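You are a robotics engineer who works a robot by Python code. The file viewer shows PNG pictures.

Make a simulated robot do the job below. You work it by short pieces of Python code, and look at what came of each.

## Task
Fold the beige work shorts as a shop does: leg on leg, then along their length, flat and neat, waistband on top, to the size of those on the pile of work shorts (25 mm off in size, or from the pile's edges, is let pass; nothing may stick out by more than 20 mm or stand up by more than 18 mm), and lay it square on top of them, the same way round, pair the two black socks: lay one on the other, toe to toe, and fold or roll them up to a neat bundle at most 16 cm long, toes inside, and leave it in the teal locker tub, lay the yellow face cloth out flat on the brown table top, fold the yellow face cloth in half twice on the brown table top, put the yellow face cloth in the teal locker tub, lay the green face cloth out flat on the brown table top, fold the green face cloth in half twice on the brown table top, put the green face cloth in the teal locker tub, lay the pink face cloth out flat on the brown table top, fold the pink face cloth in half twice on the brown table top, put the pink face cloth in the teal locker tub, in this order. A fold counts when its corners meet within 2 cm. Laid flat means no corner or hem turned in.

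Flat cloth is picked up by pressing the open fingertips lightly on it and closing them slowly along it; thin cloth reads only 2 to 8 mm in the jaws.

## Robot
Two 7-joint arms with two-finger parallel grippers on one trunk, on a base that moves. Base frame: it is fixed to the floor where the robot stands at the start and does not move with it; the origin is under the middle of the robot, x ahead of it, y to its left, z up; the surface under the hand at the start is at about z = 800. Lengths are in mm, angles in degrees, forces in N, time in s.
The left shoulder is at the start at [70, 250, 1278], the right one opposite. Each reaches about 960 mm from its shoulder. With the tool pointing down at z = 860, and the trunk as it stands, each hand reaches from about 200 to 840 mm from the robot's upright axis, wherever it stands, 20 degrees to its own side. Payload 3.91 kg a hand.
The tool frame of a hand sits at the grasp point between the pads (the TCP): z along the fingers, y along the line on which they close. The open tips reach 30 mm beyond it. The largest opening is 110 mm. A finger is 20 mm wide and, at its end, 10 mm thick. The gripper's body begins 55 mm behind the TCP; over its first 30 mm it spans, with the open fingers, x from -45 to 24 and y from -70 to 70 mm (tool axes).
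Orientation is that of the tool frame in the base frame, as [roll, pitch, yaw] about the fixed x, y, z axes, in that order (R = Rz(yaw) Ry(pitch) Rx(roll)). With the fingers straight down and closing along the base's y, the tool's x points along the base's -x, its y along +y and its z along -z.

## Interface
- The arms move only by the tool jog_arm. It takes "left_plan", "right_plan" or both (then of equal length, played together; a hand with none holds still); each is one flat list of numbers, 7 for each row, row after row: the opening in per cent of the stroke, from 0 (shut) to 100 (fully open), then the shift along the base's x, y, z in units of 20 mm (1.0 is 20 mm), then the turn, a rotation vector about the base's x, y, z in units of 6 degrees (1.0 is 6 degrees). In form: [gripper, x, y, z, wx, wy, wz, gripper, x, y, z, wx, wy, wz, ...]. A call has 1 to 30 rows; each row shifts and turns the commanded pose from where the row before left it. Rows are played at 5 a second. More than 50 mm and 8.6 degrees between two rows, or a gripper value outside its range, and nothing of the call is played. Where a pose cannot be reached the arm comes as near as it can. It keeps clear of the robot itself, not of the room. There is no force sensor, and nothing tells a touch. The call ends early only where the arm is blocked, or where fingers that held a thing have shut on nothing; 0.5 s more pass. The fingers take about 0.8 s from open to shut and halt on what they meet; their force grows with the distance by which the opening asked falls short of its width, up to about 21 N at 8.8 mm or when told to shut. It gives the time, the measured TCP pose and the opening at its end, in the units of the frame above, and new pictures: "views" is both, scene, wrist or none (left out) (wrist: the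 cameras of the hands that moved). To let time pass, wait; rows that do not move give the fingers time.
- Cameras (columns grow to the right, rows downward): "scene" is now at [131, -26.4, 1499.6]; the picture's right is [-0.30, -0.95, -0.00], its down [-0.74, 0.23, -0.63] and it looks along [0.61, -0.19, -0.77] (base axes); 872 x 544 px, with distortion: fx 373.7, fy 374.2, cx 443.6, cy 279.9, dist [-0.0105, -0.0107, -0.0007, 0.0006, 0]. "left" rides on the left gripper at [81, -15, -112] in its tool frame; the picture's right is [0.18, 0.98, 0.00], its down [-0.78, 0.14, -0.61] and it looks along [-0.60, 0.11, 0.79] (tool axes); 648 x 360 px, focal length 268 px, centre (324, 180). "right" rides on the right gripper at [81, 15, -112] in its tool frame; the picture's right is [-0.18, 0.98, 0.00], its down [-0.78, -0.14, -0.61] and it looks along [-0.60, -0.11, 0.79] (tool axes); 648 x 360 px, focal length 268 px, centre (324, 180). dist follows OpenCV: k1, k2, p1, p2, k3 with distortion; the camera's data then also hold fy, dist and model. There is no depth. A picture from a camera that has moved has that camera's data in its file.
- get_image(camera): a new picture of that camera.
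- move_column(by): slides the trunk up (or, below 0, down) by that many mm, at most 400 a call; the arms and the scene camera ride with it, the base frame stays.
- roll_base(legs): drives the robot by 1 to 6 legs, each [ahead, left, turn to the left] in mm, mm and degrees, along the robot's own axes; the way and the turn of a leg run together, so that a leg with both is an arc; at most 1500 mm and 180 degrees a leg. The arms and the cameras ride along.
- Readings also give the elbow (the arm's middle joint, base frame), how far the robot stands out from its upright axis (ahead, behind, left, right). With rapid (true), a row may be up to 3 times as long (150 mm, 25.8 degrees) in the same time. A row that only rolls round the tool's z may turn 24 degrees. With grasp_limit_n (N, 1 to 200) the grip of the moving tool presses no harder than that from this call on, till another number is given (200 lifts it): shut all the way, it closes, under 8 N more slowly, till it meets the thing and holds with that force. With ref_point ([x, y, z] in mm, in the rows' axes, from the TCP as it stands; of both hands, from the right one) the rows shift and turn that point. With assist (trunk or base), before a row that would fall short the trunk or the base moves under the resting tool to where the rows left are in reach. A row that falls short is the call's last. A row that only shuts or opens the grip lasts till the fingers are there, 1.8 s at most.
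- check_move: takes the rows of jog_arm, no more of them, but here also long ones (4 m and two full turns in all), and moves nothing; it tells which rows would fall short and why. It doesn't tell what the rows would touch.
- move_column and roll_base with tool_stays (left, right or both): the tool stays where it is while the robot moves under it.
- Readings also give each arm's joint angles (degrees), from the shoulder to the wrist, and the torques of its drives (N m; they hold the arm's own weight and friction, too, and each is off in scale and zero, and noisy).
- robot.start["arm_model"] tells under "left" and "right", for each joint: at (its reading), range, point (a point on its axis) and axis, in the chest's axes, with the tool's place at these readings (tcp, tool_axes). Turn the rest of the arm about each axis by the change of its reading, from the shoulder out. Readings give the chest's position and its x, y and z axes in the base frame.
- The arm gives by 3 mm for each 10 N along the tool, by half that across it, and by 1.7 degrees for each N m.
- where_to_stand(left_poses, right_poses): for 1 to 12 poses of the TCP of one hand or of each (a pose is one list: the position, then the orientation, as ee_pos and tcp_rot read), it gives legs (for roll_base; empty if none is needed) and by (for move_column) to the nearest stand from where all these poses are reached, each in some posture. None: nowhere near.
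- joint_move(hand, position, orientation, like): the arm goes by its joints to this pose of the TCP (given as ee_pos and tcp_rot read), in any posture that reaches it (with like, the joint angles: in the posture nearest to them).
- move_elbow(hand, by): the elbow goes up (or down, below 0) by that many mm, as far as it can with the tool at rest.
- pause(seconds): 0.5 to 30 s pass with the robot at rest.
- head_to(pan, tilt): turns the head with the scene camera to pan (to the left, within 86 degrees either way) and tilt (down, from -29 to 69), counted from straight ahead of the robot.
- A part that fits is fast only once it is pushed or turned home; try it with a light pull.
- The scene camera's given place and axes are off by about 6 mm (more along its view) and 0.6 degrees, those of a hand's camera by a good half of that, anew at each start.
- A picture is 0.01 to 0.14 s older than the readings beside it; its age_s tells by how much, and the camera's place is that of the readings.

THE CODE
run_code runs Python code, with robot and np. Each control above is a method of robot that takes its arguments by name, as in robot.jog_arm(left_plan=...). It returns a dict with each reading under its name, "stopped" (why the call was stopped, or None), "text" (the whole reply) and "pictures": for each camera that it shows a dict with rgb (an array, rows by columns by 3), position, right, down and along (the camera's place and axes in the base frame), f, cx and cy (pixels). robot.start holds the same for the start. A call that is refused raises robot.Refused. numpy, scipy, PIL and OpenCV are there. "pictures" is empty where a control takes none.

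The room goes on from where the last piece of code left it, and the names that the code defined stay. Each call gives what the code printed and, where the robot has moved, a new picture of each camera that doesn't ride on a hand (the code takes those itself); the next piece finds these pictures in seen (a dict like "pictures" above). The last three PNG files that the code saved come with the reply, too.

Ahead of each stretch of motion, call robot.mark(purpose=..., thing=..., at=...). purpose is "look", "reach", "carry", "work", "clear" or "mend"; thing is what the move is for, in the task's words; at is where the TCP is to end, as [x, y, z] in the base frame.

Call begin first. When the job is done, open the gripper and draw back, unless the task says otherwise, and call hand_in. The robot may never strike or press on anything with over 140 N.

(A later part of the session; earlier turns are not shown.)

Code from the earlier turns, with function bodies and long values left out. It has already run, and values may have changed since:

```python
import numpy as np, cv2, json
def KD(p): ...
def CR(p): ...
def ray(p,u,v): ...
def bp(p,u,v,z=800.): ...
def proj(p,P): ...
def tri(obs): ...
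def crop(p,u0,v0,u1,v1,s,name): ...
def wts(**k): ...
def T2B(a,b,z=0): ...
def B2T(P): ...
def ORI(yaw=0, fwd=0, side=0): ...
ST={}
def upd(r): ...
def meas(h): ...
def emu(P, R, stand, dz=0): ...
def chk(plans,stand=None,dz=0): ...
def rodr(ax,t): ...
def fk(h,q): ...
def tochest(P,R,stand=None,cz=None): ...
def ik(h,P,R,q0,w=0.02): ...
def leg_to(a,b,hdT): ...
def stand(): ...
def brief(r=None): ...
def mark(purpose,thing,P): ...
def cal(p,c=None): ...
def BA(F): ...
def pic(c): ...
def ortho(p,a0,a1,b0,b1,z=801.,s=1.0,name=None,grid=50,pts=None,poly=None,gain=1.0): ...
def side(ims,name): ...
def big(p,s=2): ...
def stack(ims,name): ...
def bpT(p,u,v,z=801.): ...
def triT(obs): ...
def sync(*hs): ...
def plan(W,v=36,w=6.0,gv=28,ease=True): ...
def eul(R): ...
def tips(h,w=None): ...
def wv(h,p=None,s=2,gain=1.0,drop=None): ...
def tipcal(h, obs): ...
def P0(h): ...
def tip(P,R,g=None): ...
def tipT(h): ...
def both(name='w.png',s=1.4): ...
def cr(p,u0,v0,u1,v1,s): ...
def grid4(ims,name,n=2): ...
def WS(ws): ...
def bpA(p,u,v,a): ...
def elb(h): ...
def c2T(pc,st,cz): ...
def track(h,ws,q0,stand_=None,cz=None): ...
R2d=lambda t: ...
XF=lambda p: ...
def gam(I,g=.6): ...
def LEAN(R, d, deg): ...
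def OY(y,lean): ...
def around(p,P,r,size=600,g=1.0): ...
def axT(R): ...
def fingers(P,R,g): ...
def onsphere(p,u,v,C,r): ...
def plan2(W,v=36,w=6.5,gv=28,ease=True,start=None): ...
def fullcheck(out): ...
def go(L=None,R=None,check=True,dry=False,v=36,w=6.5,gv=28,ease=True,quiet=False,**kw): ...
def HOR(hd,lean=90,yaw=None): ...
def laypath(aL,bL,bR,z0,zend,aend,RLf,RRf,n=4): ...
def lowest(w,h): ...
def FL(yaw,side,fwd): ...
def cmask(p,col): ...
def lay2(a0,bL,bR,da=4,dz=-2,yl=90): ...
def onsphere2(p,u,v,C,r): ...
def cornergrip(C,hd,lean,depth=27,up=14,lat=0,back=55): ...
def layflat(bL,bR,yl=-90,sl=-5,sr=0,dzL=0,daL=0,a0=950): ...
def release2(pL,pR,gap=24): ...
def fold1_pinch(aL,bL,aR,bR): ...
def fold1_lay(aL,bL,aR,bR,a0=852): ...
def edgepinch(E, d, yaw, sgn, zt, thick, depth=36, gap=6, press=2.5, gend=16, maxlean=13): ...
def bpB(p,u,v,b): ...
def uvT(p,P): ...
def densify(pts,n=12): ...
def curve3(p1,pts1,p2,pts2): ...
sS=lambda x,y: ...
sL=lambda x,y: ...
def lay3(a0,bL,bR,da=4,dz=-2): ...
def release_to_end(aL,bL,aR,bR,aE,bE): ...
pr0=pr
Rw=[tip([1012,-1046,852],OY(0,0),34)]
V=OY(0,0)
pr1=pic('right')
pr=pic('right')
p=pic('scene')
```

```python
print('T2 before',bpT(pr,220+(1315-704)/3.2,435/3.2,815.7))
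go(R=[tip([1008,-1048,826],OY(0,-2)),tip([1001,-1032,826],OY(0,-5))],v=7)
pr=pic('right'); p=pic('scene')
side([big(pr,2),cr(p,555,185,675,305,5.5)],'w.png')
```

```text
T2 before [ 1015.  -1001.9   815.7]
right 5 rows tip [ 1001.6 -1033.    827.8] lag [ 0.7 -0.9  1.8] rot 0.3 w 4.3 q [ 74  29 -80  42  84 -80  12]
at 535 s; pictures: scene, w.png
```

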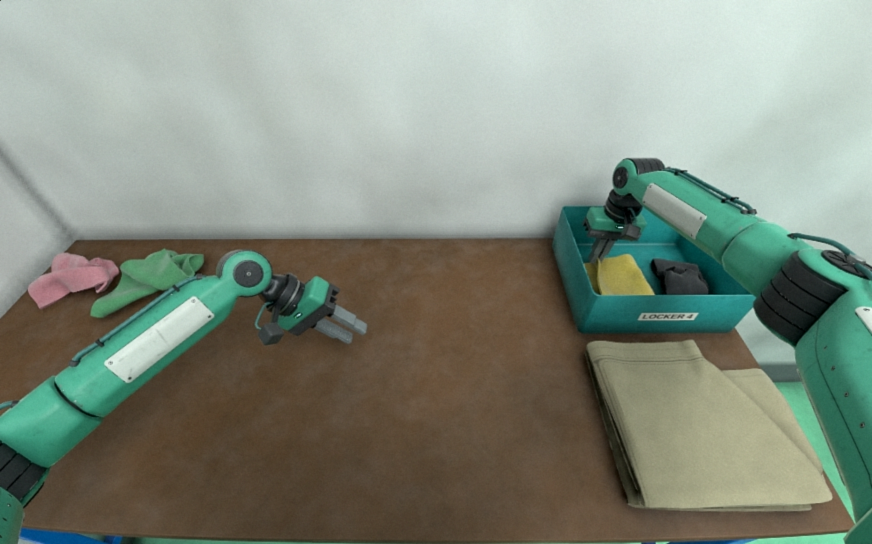

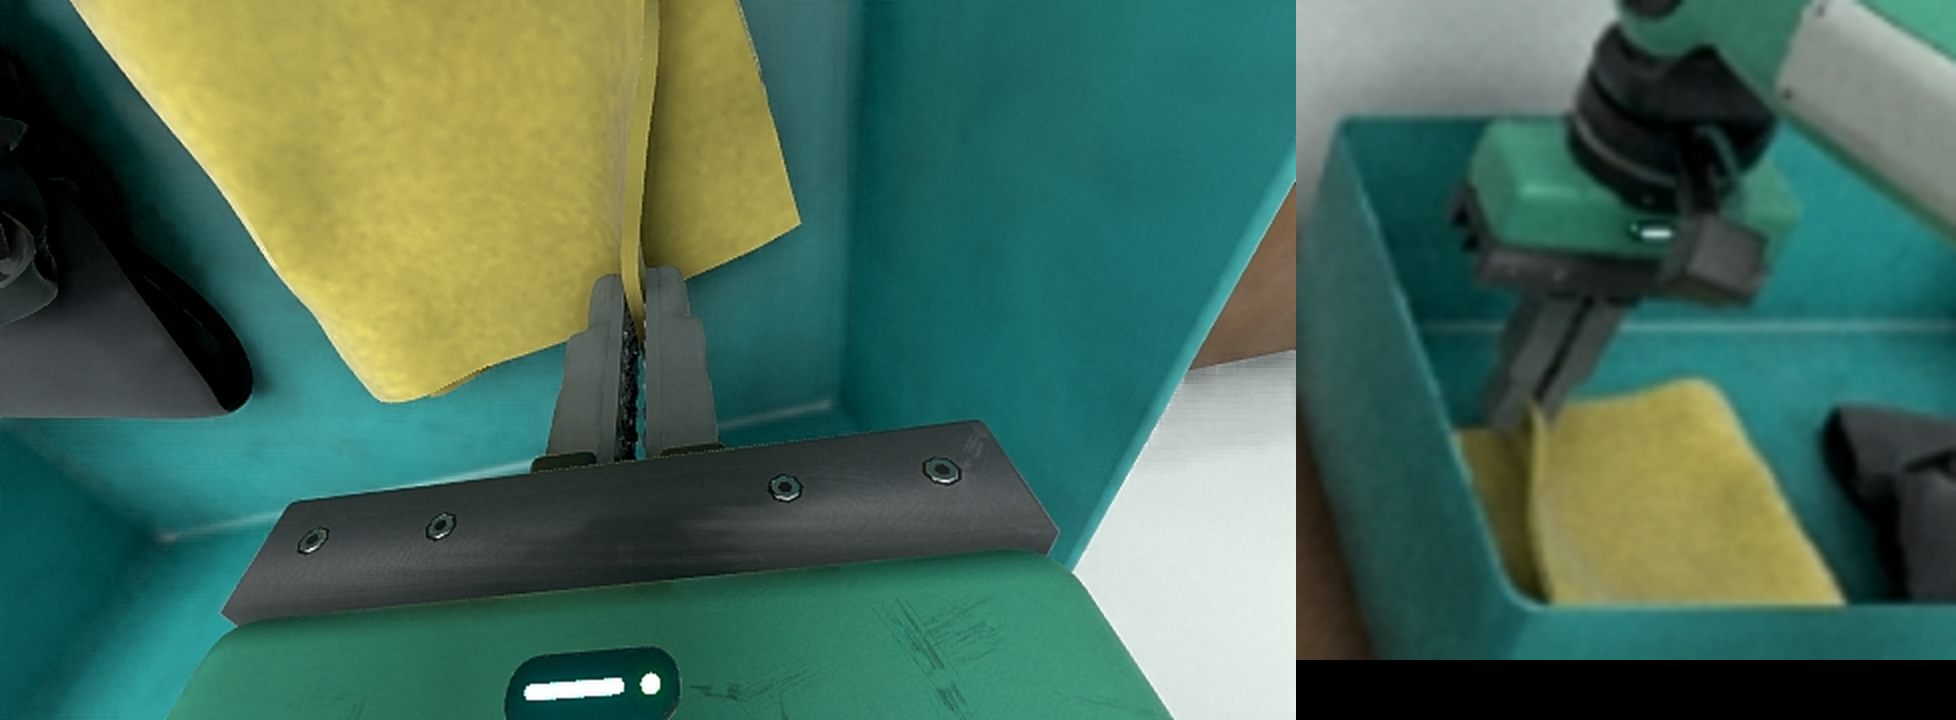

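```python
print('T2',[bpT(pr,801/2,223/2,z) for z in (810,815.7)])
side([ortho(pr,870,1090,-1180,-960,z=818,s=4,grid=20),ortho(p,870,1090,-1180,-960,z=818,s=4,grid=20)],'o.png')
```

```text
T2 [array([ 996. , -979.2,  810. ]), array([ 993.2, -981. ,  815.7])]
at 535 s; pictures: o.png
```

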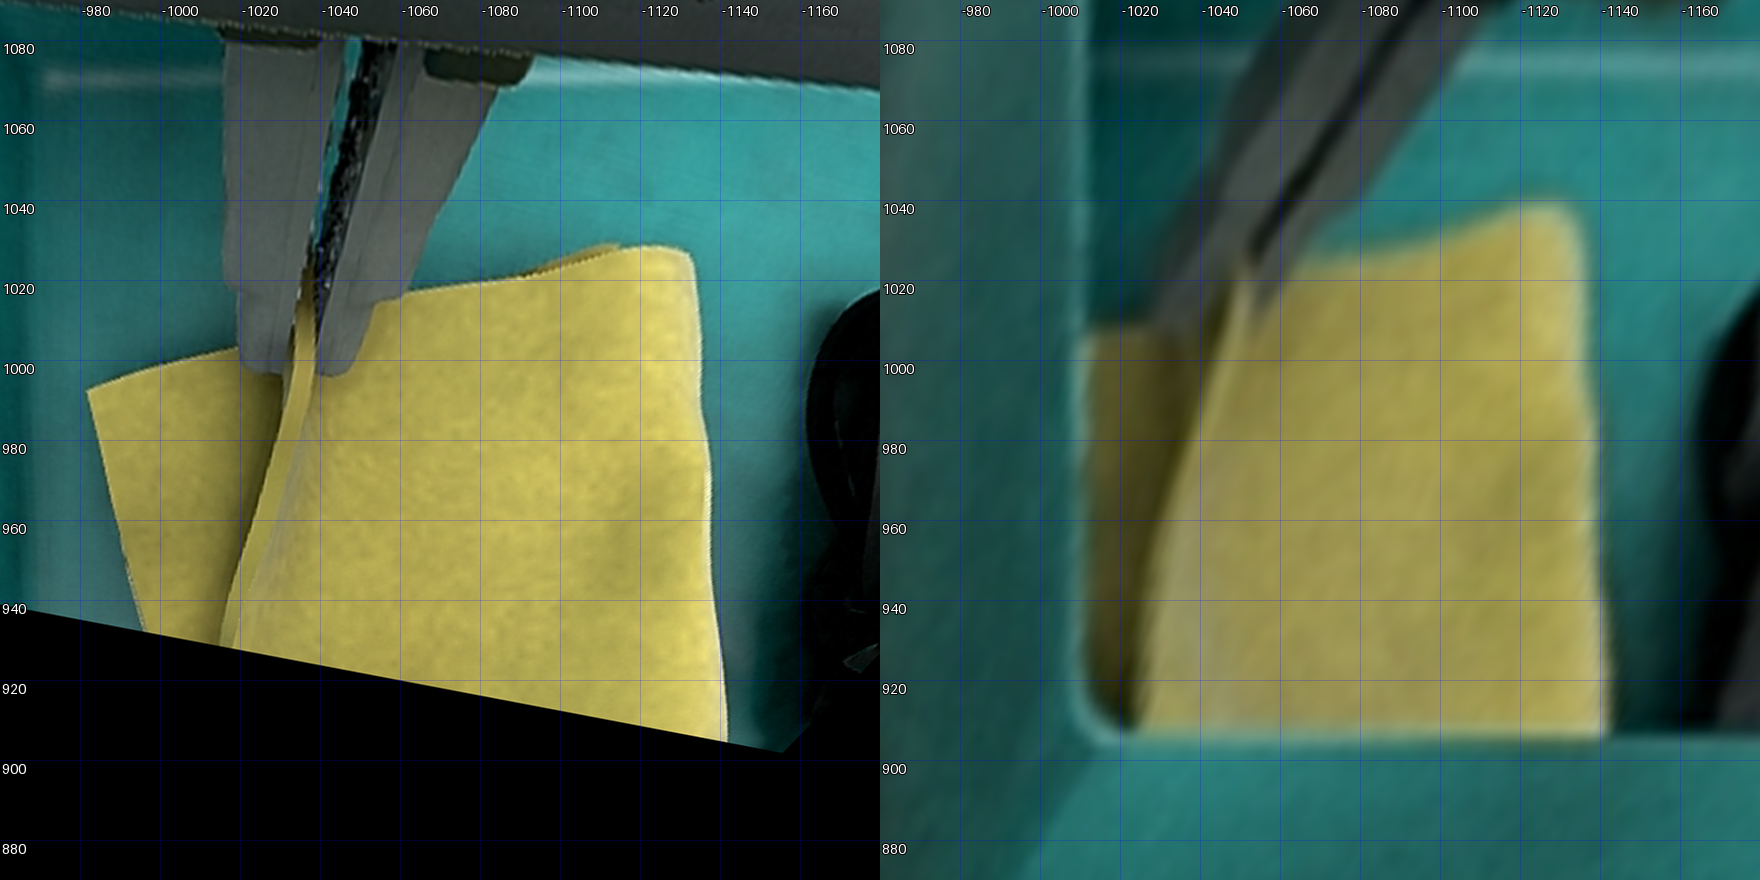

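```python
Rw=[tip([997,-1046,856],OY(0,-5)),tip([995,-1048,880],OY(0,-5)),tip([1000,-1030,876],OY(0,-5)),tip([1004,-1020,858],OY(0,-7))]
mark('mend','yellow face cloth',T2B(*Rw[-1][0]))
go(R=Rw,v=10)
pr=pic('right'); p=pic('scene')
side([big(pr,2),cr(p,555,185,675,305,5.5)],'w.png')
side([ortho(pr,870,1090,-1180,-960,z=818,s=4,grid=20),ortho(p,870,1090,-1180,-960,z=818,s=4,grid=20)],'o.png')
```

```text
right 12 rows tip [ 1004.8 -1020.5   859.4] lag [ 0.9 -0.3  1.4] rot 0.4 w 4.3 q [ 77  30 -80  44  86 -83  13]
at 538 s; pictures: scene, w.png, o.png
```

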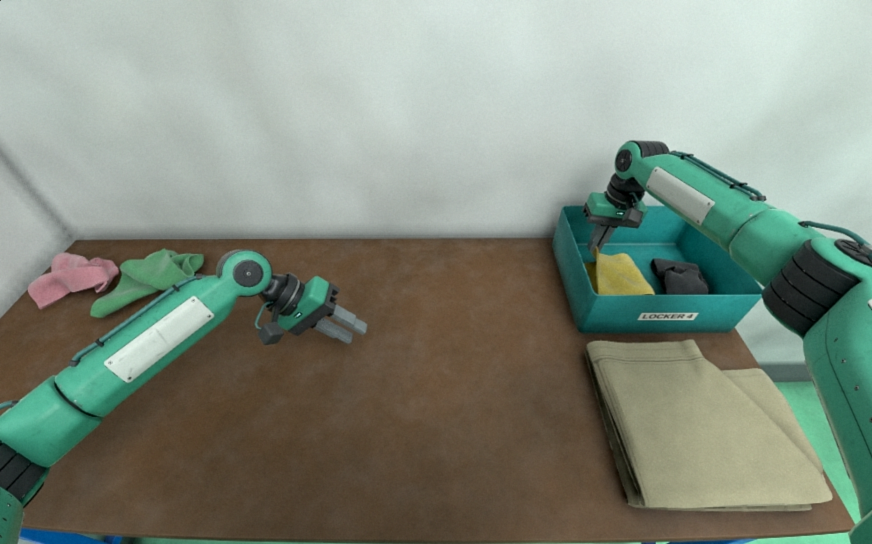

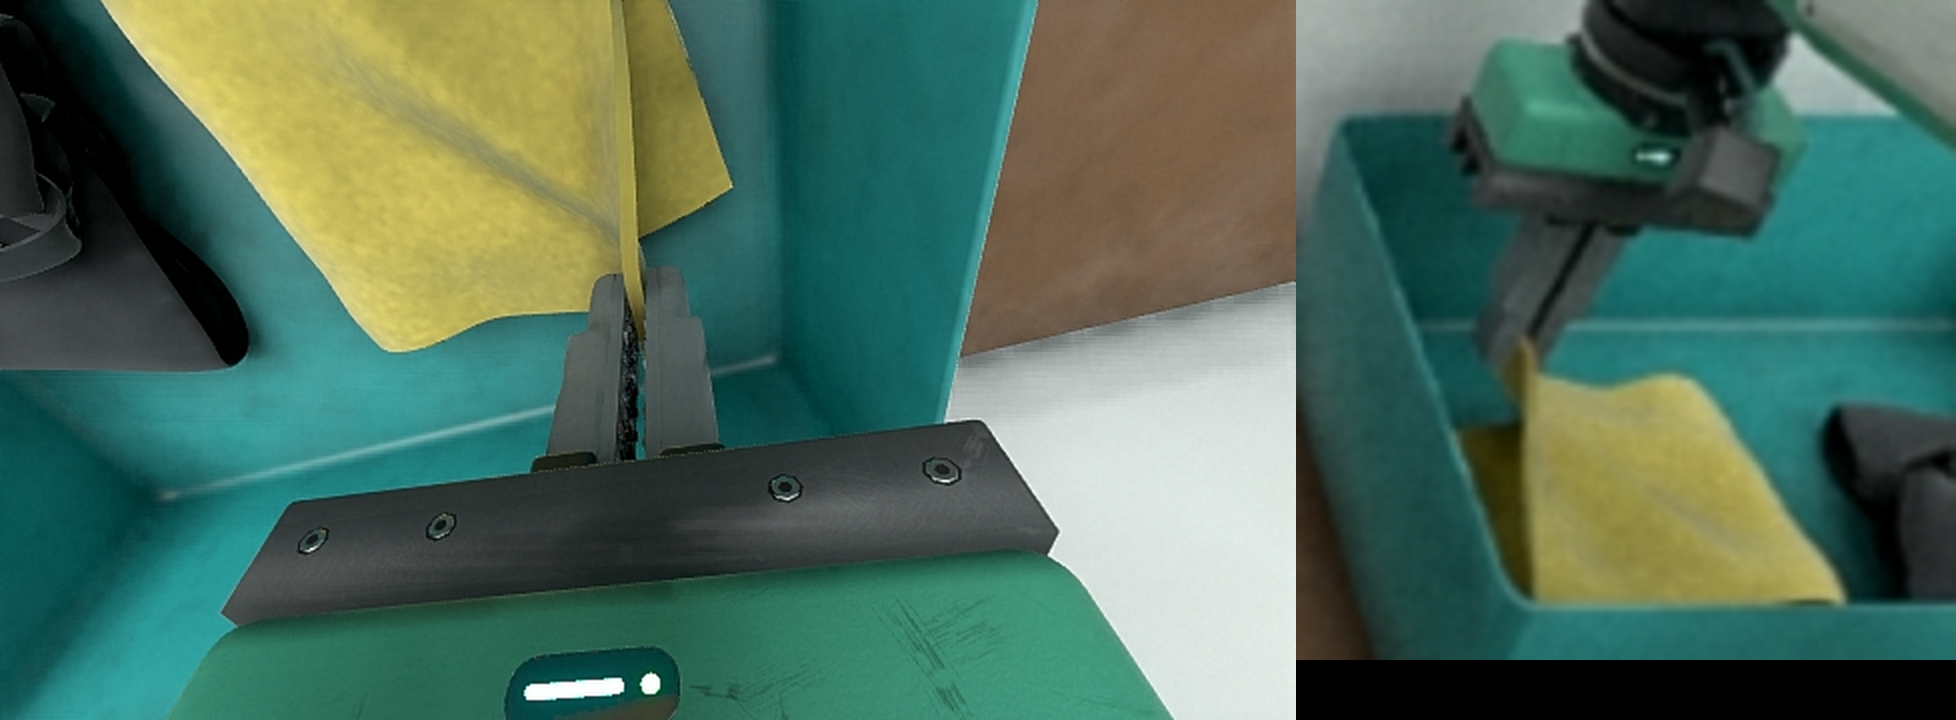

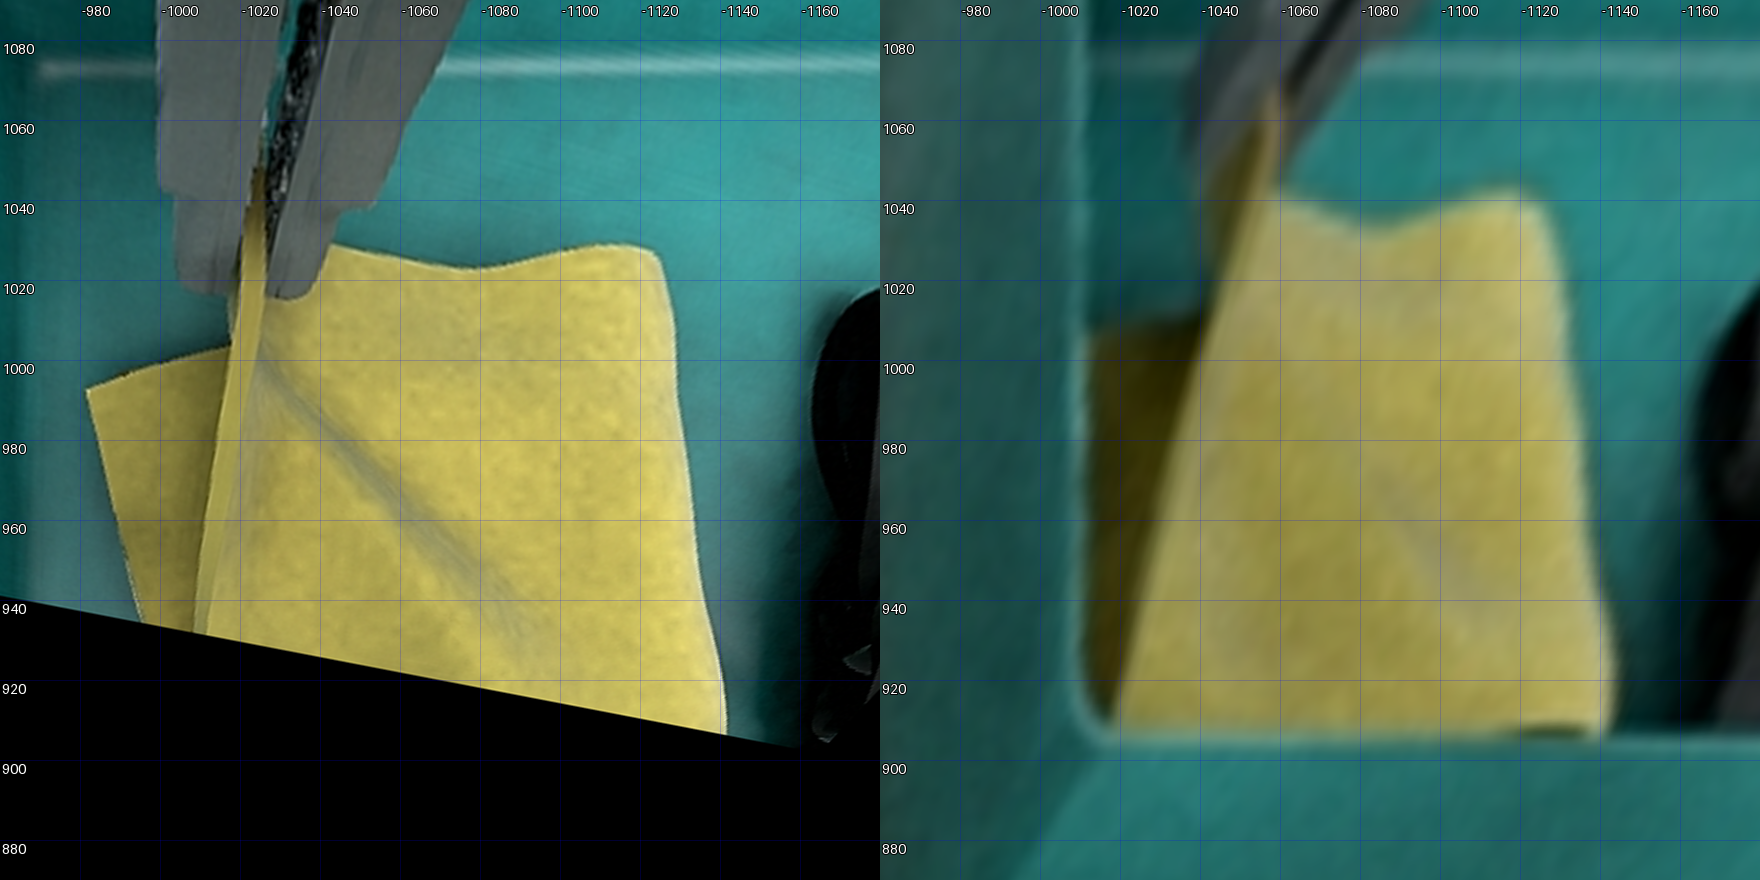

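```python
Rw=[tip([993,-1016,850],OY(0,-9)),tip([988,-1014,836],OY(0,-11)),tip([988,-1014,826],OY(0,-12))]
mark('mend','yellow face cloth',T2B(*Rw[-1][0]))
go(R=Rw,v=7)
pr=pic('right'); p=pic('scene')
side([big(pr,2),cr(p,555,185,675,305,5.5)],'w.png')
side([ortho(pr,870,1090,-1180,-960,z=818,s=4,grid=20),ortho(p,870,1090,-1180,-960,z=818,s=4,grid=20)],'o.png')
```

```text
right 8 rows tip [  988.8 -1014.8   828.1] lag [ 0.9 -0.8  2.1] rot 0.3 w 4.3 q [ 72  32 -77  47  88 -80  12]
at 540 s; pictures: scene, w.png, o.png
```

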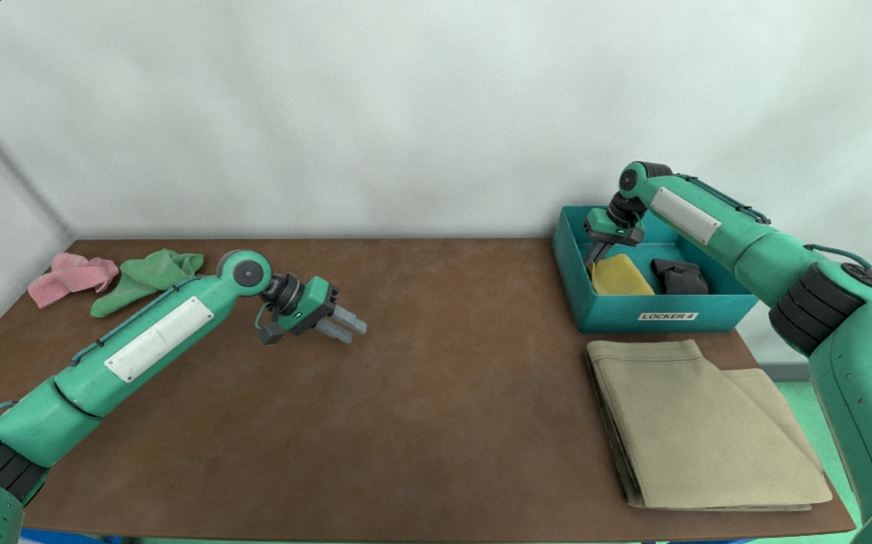

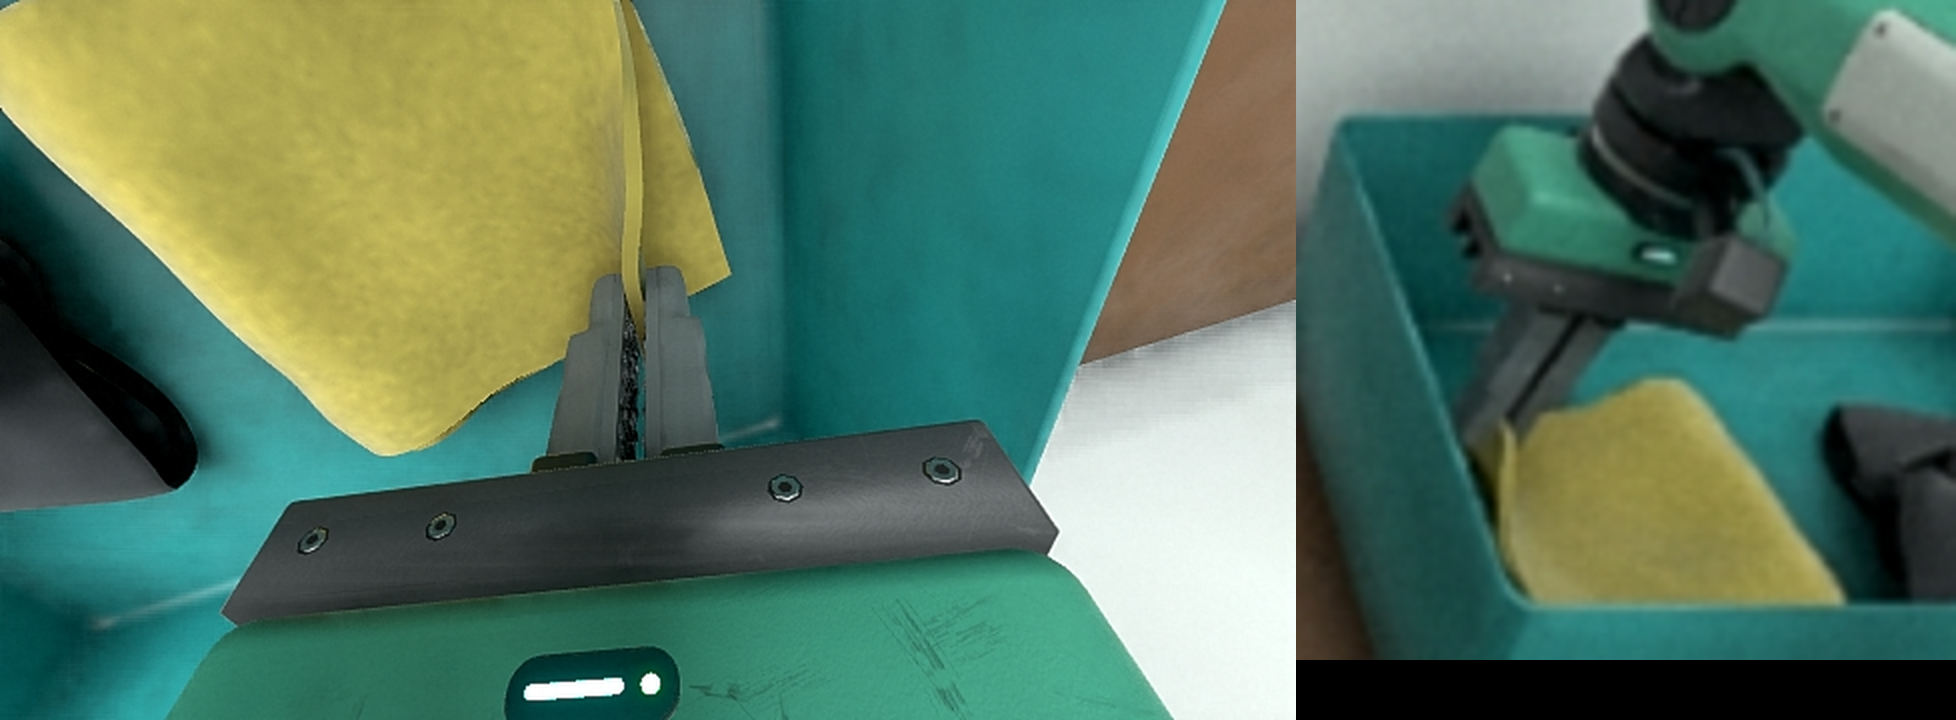

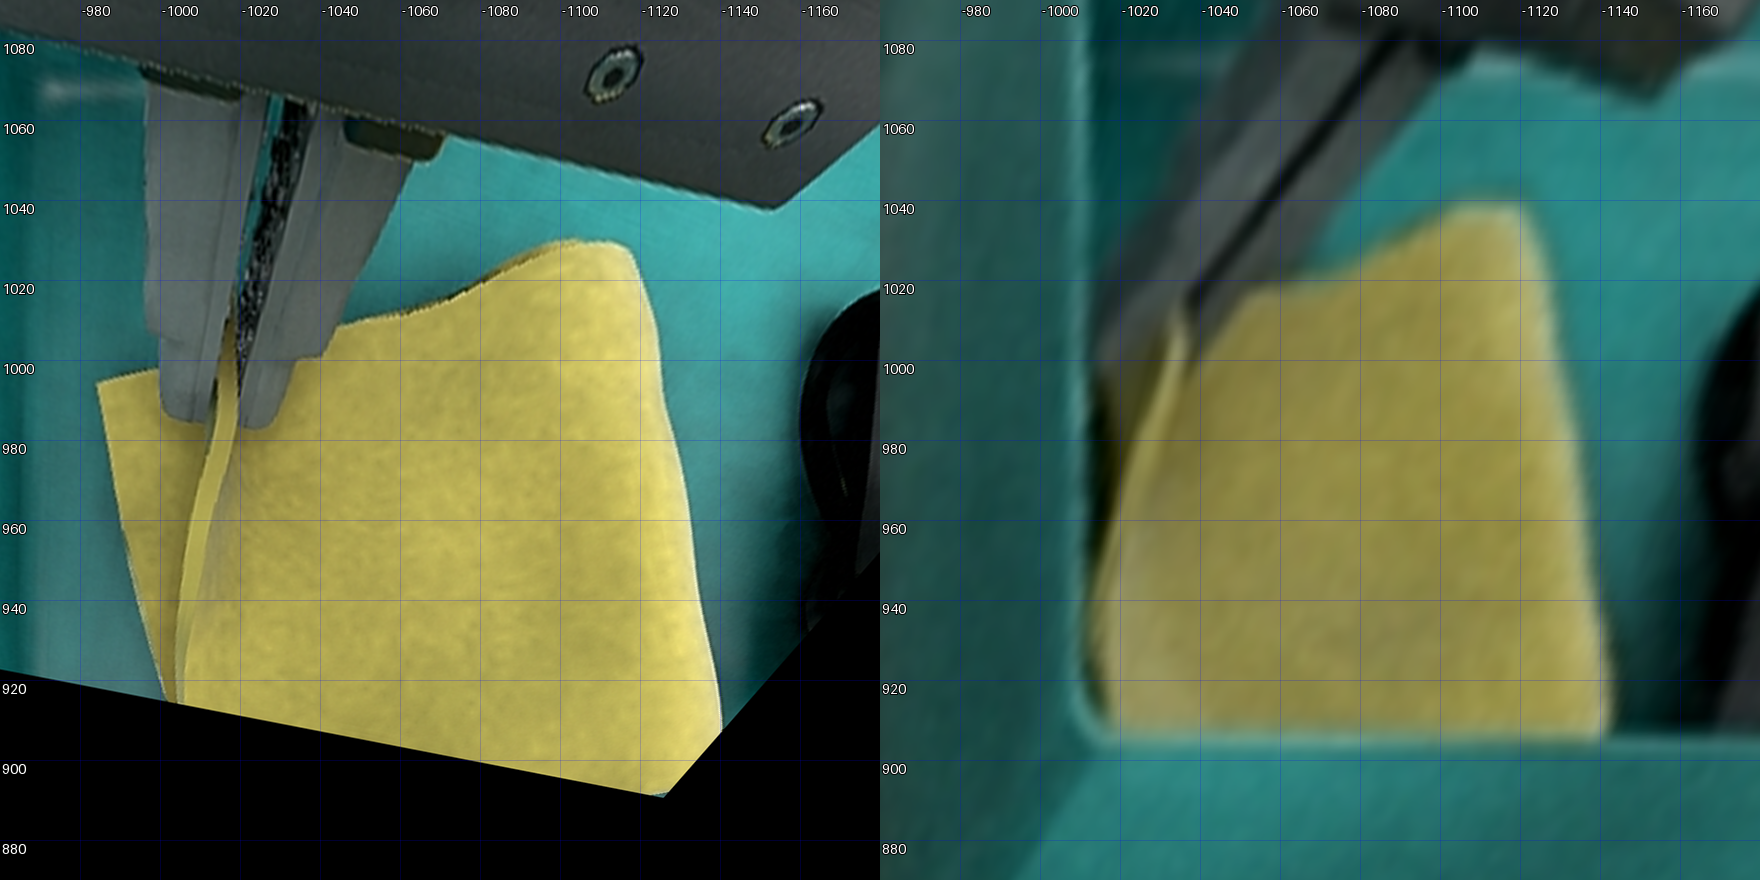

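```python
Rw=[tip([988,-1006,830],OY(0,-12),24),tip([988,-1002,856],OY(0,-11),26),tip([975,-1004,895],OY(0,-6),30)]
mark('clear','yellow face cloth',T2B(*Rw[-1][0]))
prev=pr
go(R=Rw,v=[6,12,22],gv=7)
pr=pic('right'); p=pic('scene')
side([big(pr,2),cr(p,555,185,675,305,5.5)],'w.png')
side([ortho(pr,870,1090,-1180,-960,z=818,s=4,grid=20),ortho(p,870,1090,-1180,-960,z=818,s=4,grid=20)],'o.png')
```

```text
right 10 rows tip [  975.6 -1004.1   896.5] lag [ 0.6 -0.2  1.5] rot 0.2 w 29.2 q [ 78  36 -79  59  85 -86  22]
at 543 s; pictures: scene, w.png, o.png
```

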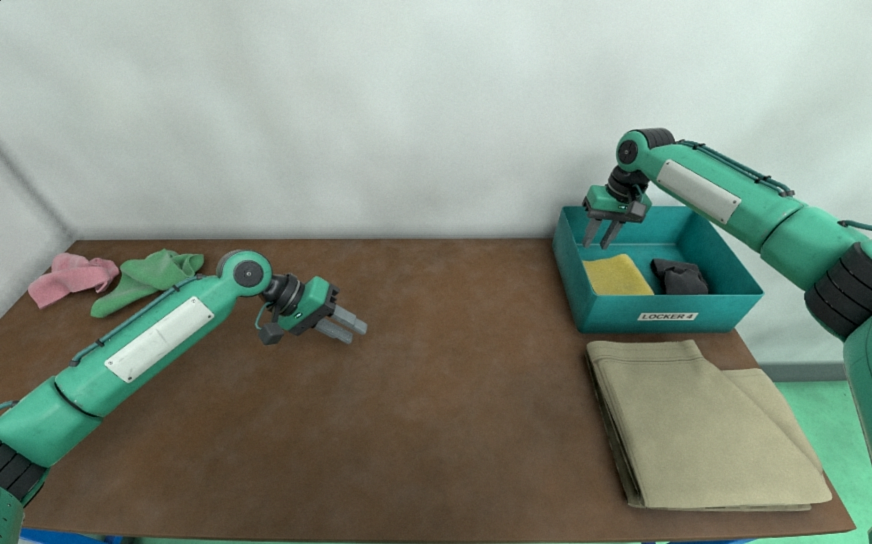

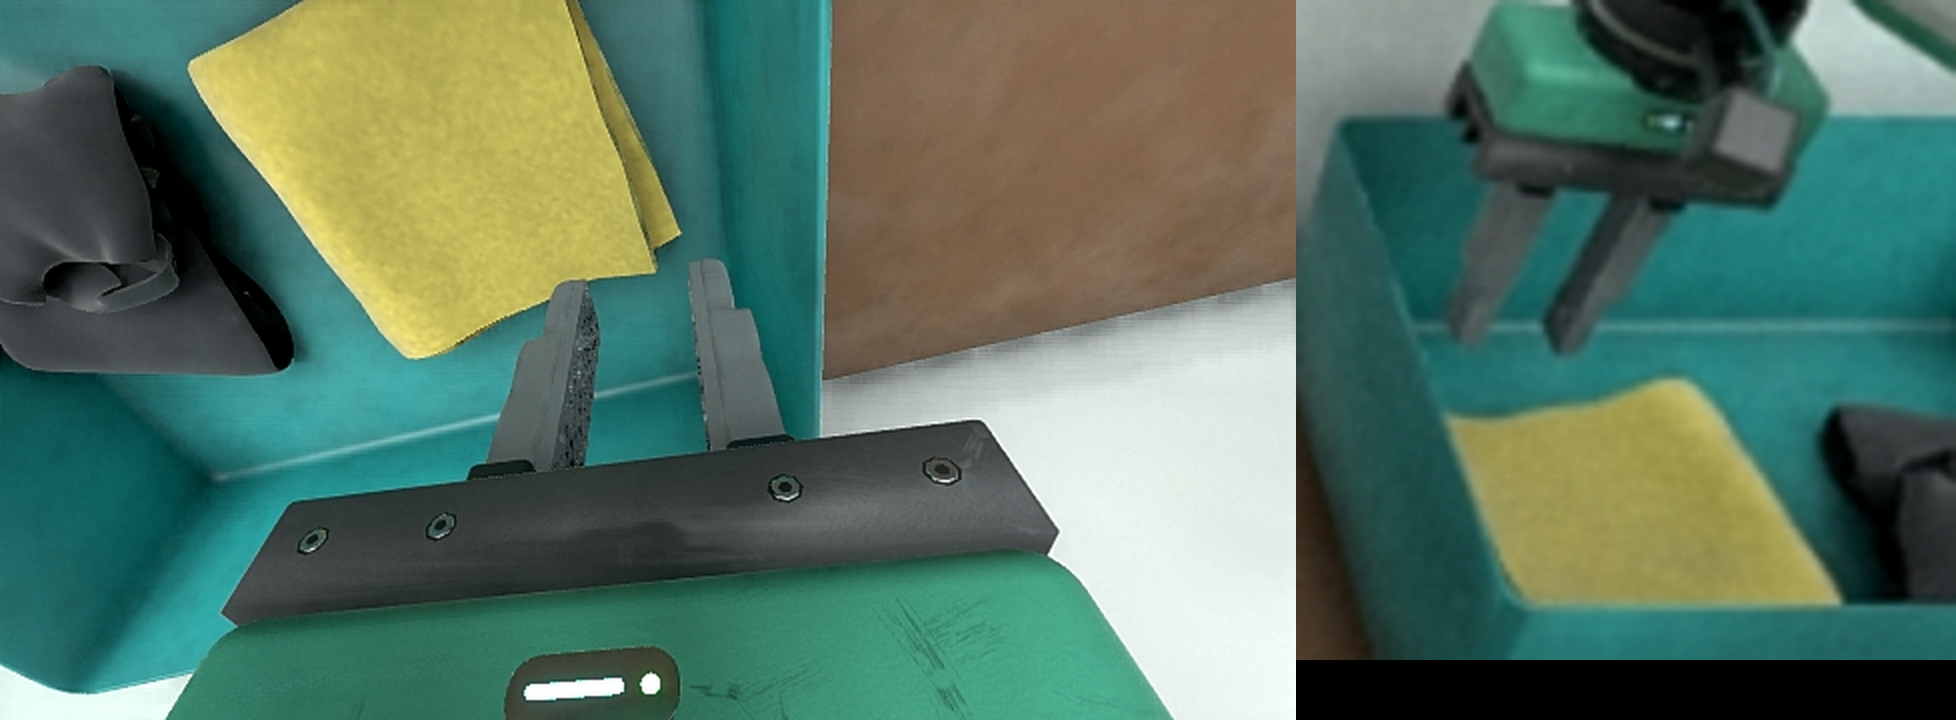

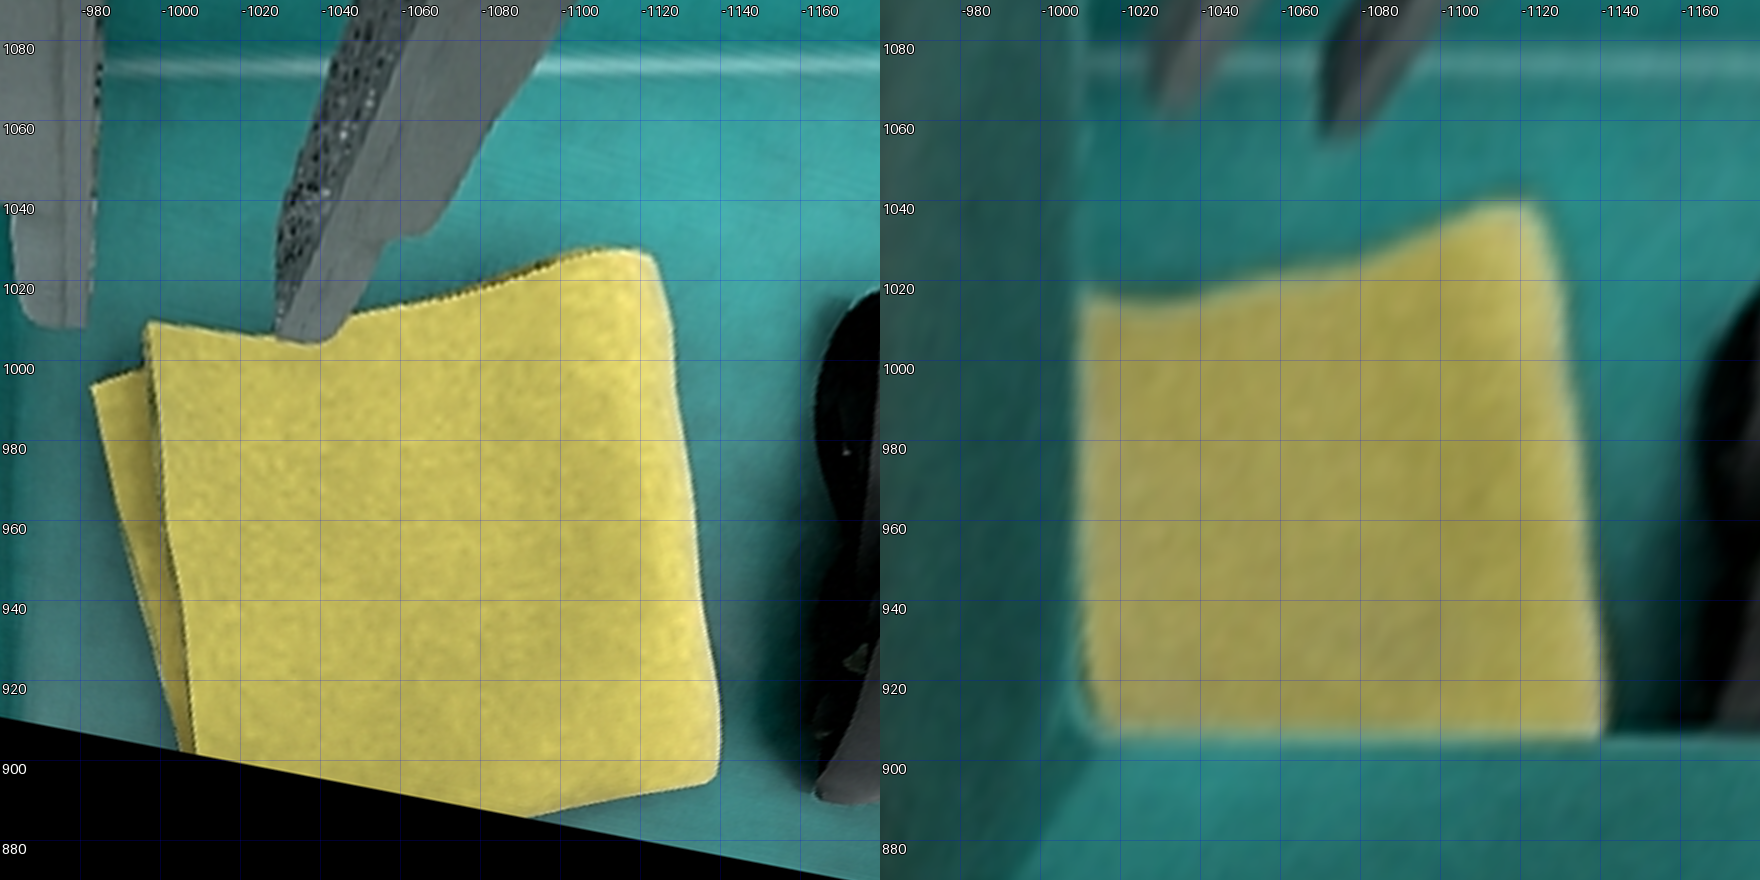

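```python
pr0=pr
Rw=[tip([972,-1060,935],OY(0,-12),34)]
mark('clear','yellow face cloth',T2B(*Rw[-1][0]))
go(R=Rw,v=26)
pr=pic('right')
side([cr(pr0,290,70,370,160,10),cr(pr,330,60,430,170,9)],'w.png'); big(pr,2).save('c.png')
```

```text
right 4 rows tip [  972.9 -1060.3   937.1] lag [ 0.8 -0.2  2.2] rot 0.2 w 32.4 q [ 79  40 -75  56  90 -89  14]
at 544 s; pictures: scene, w.png, c.png
```

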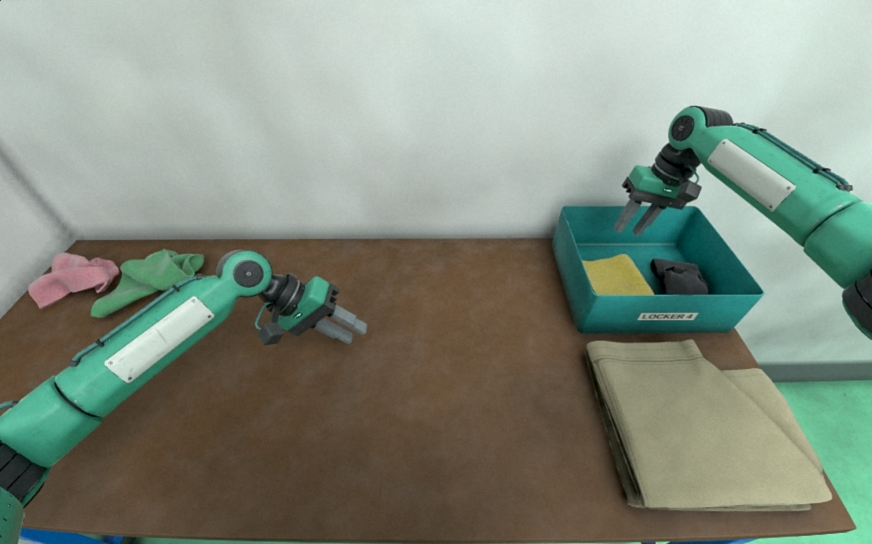

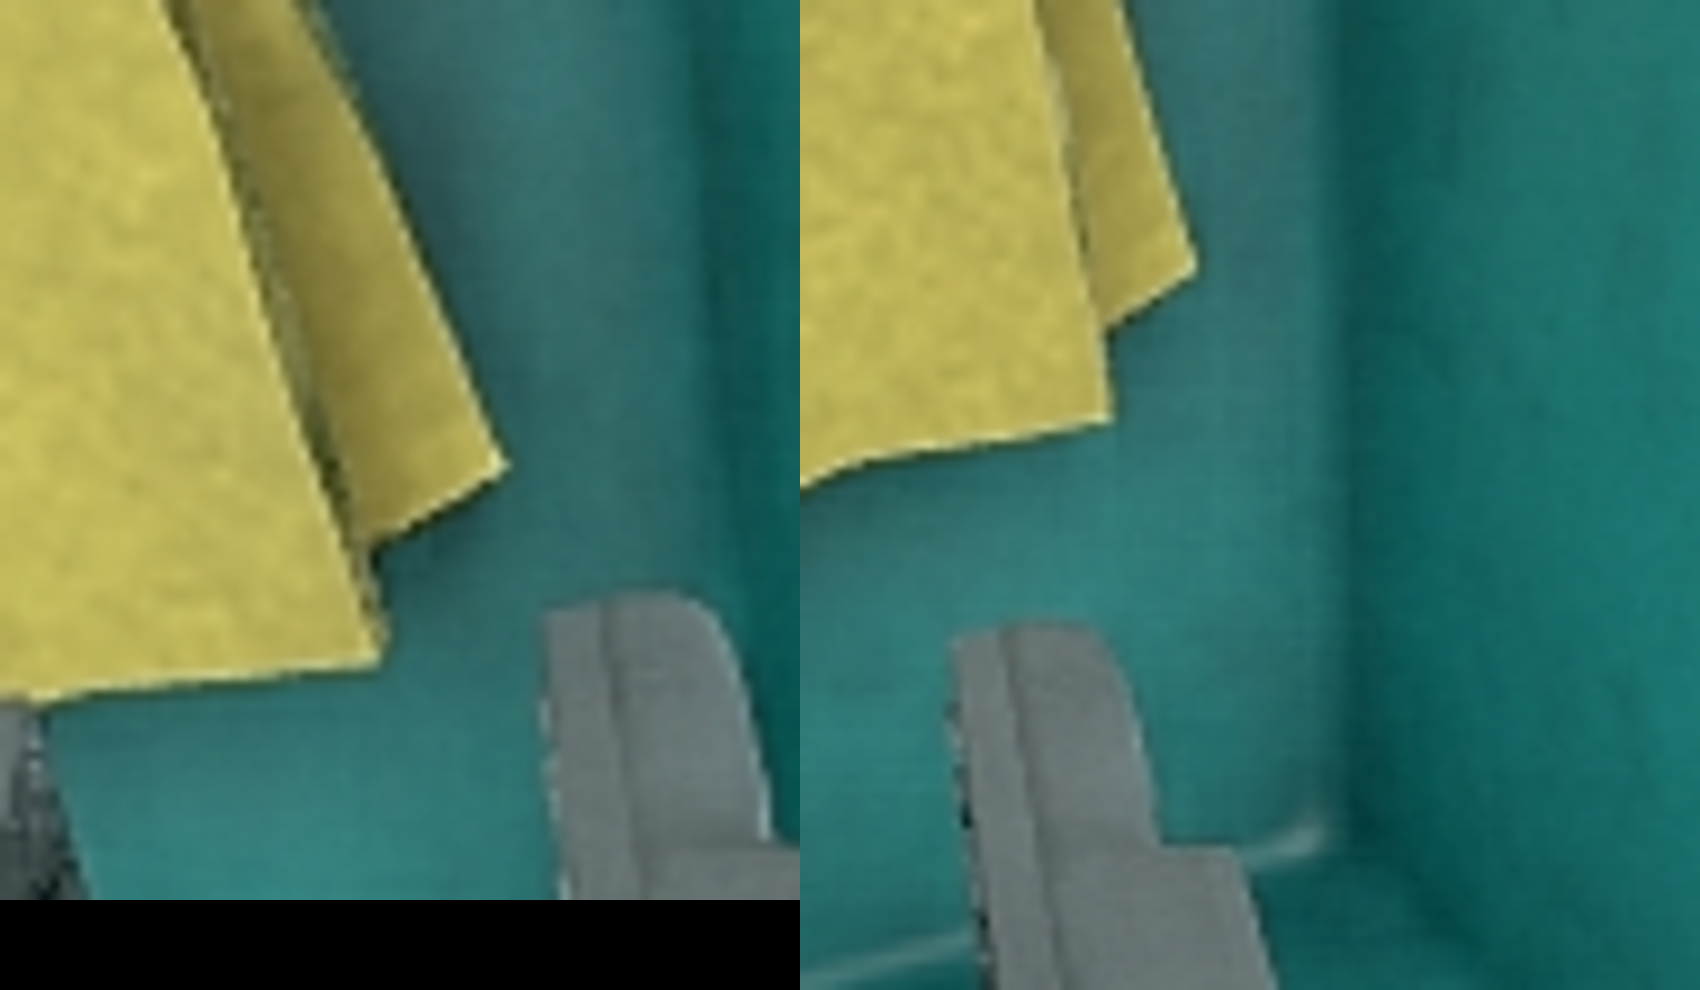

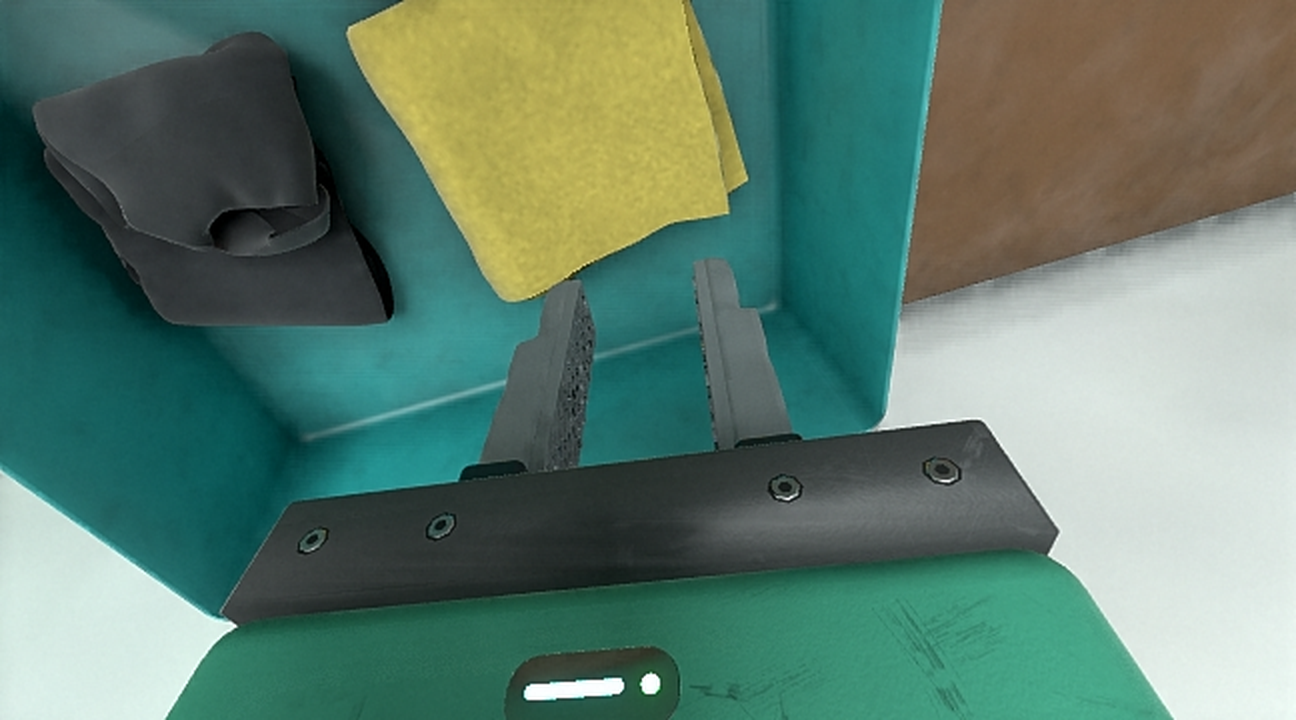

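```python
T1=triT([(pr0,290+378/10,70+665/10),(pr,330+(1113-800)/9,60+420/9)]);T2=triT([(pr0,290+510/10,70+467/10),(pr,330+(1198-800)/9,60+268/9)])
print(T1,T2,np.linalg.norm(T1[0][:2]-T2[0][:2]))
for z in (822,826,830): print(z,bpT(pr0,290+378/10,70+665/10,z),bpT(pr,330+(1113-800)/9,60+420/9,z))
print(bpT(pr0,290+510/10,70+467/10,816),bpT(pr,330+(1198-800)/9,60+268/9,816))
```

```text
(array([1005.1, -997.6,  824.6]), array([0.9, 0.9])) (array([ 995.3, -982.1,  811.9]), array([0.8, 0.8])) 18.33821147222382
822 [1007.5 -997.3  822. ] [1005.4 -997.2  822. ]
826 [1005.3 -997.4  826. ] [1003.5 -998.3  826. ]
830 [1003.2 -997.5  830. ] [1001.7 -999.5  830. ]
[ 994.2 -982.2  816. ] [ 992.8 -983.8  816. ]
at 544 s; pictures: none, as the robot has not moved
```

```python
p=pic('scene'); p_far=p
cr(p,10,225,240,335,8).save('c.png')
ortho(p,780,1150,-200,350,z=810,s=3,name='o.png')
print(ST['robot stands out'] if 'robot stands out' in ST else [k for k in ST.keys()])
```

```text
['stopped', 't', 'left_ee_pos', 'left_tcp_rot', 'left_gripper_width', 'left_joint angles', 'left_joint torques', 'left_elbow', 'right_ee_pos', 'right_tcp_rot', 'right_gripper_width', 'right_joint angles', 'right_joint torques', 'right_elbow', 'trunk travel left (down, up)', 'robot x, y, heading', 'stands out', 'chest position', 'chest axes', 'head pan, tilt', 'arm_model', "left joints allow a turn about the tool's z of", "right joints allow a turn about the tool's z of"]
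at 544 s; pictures: c.png, o.png
```

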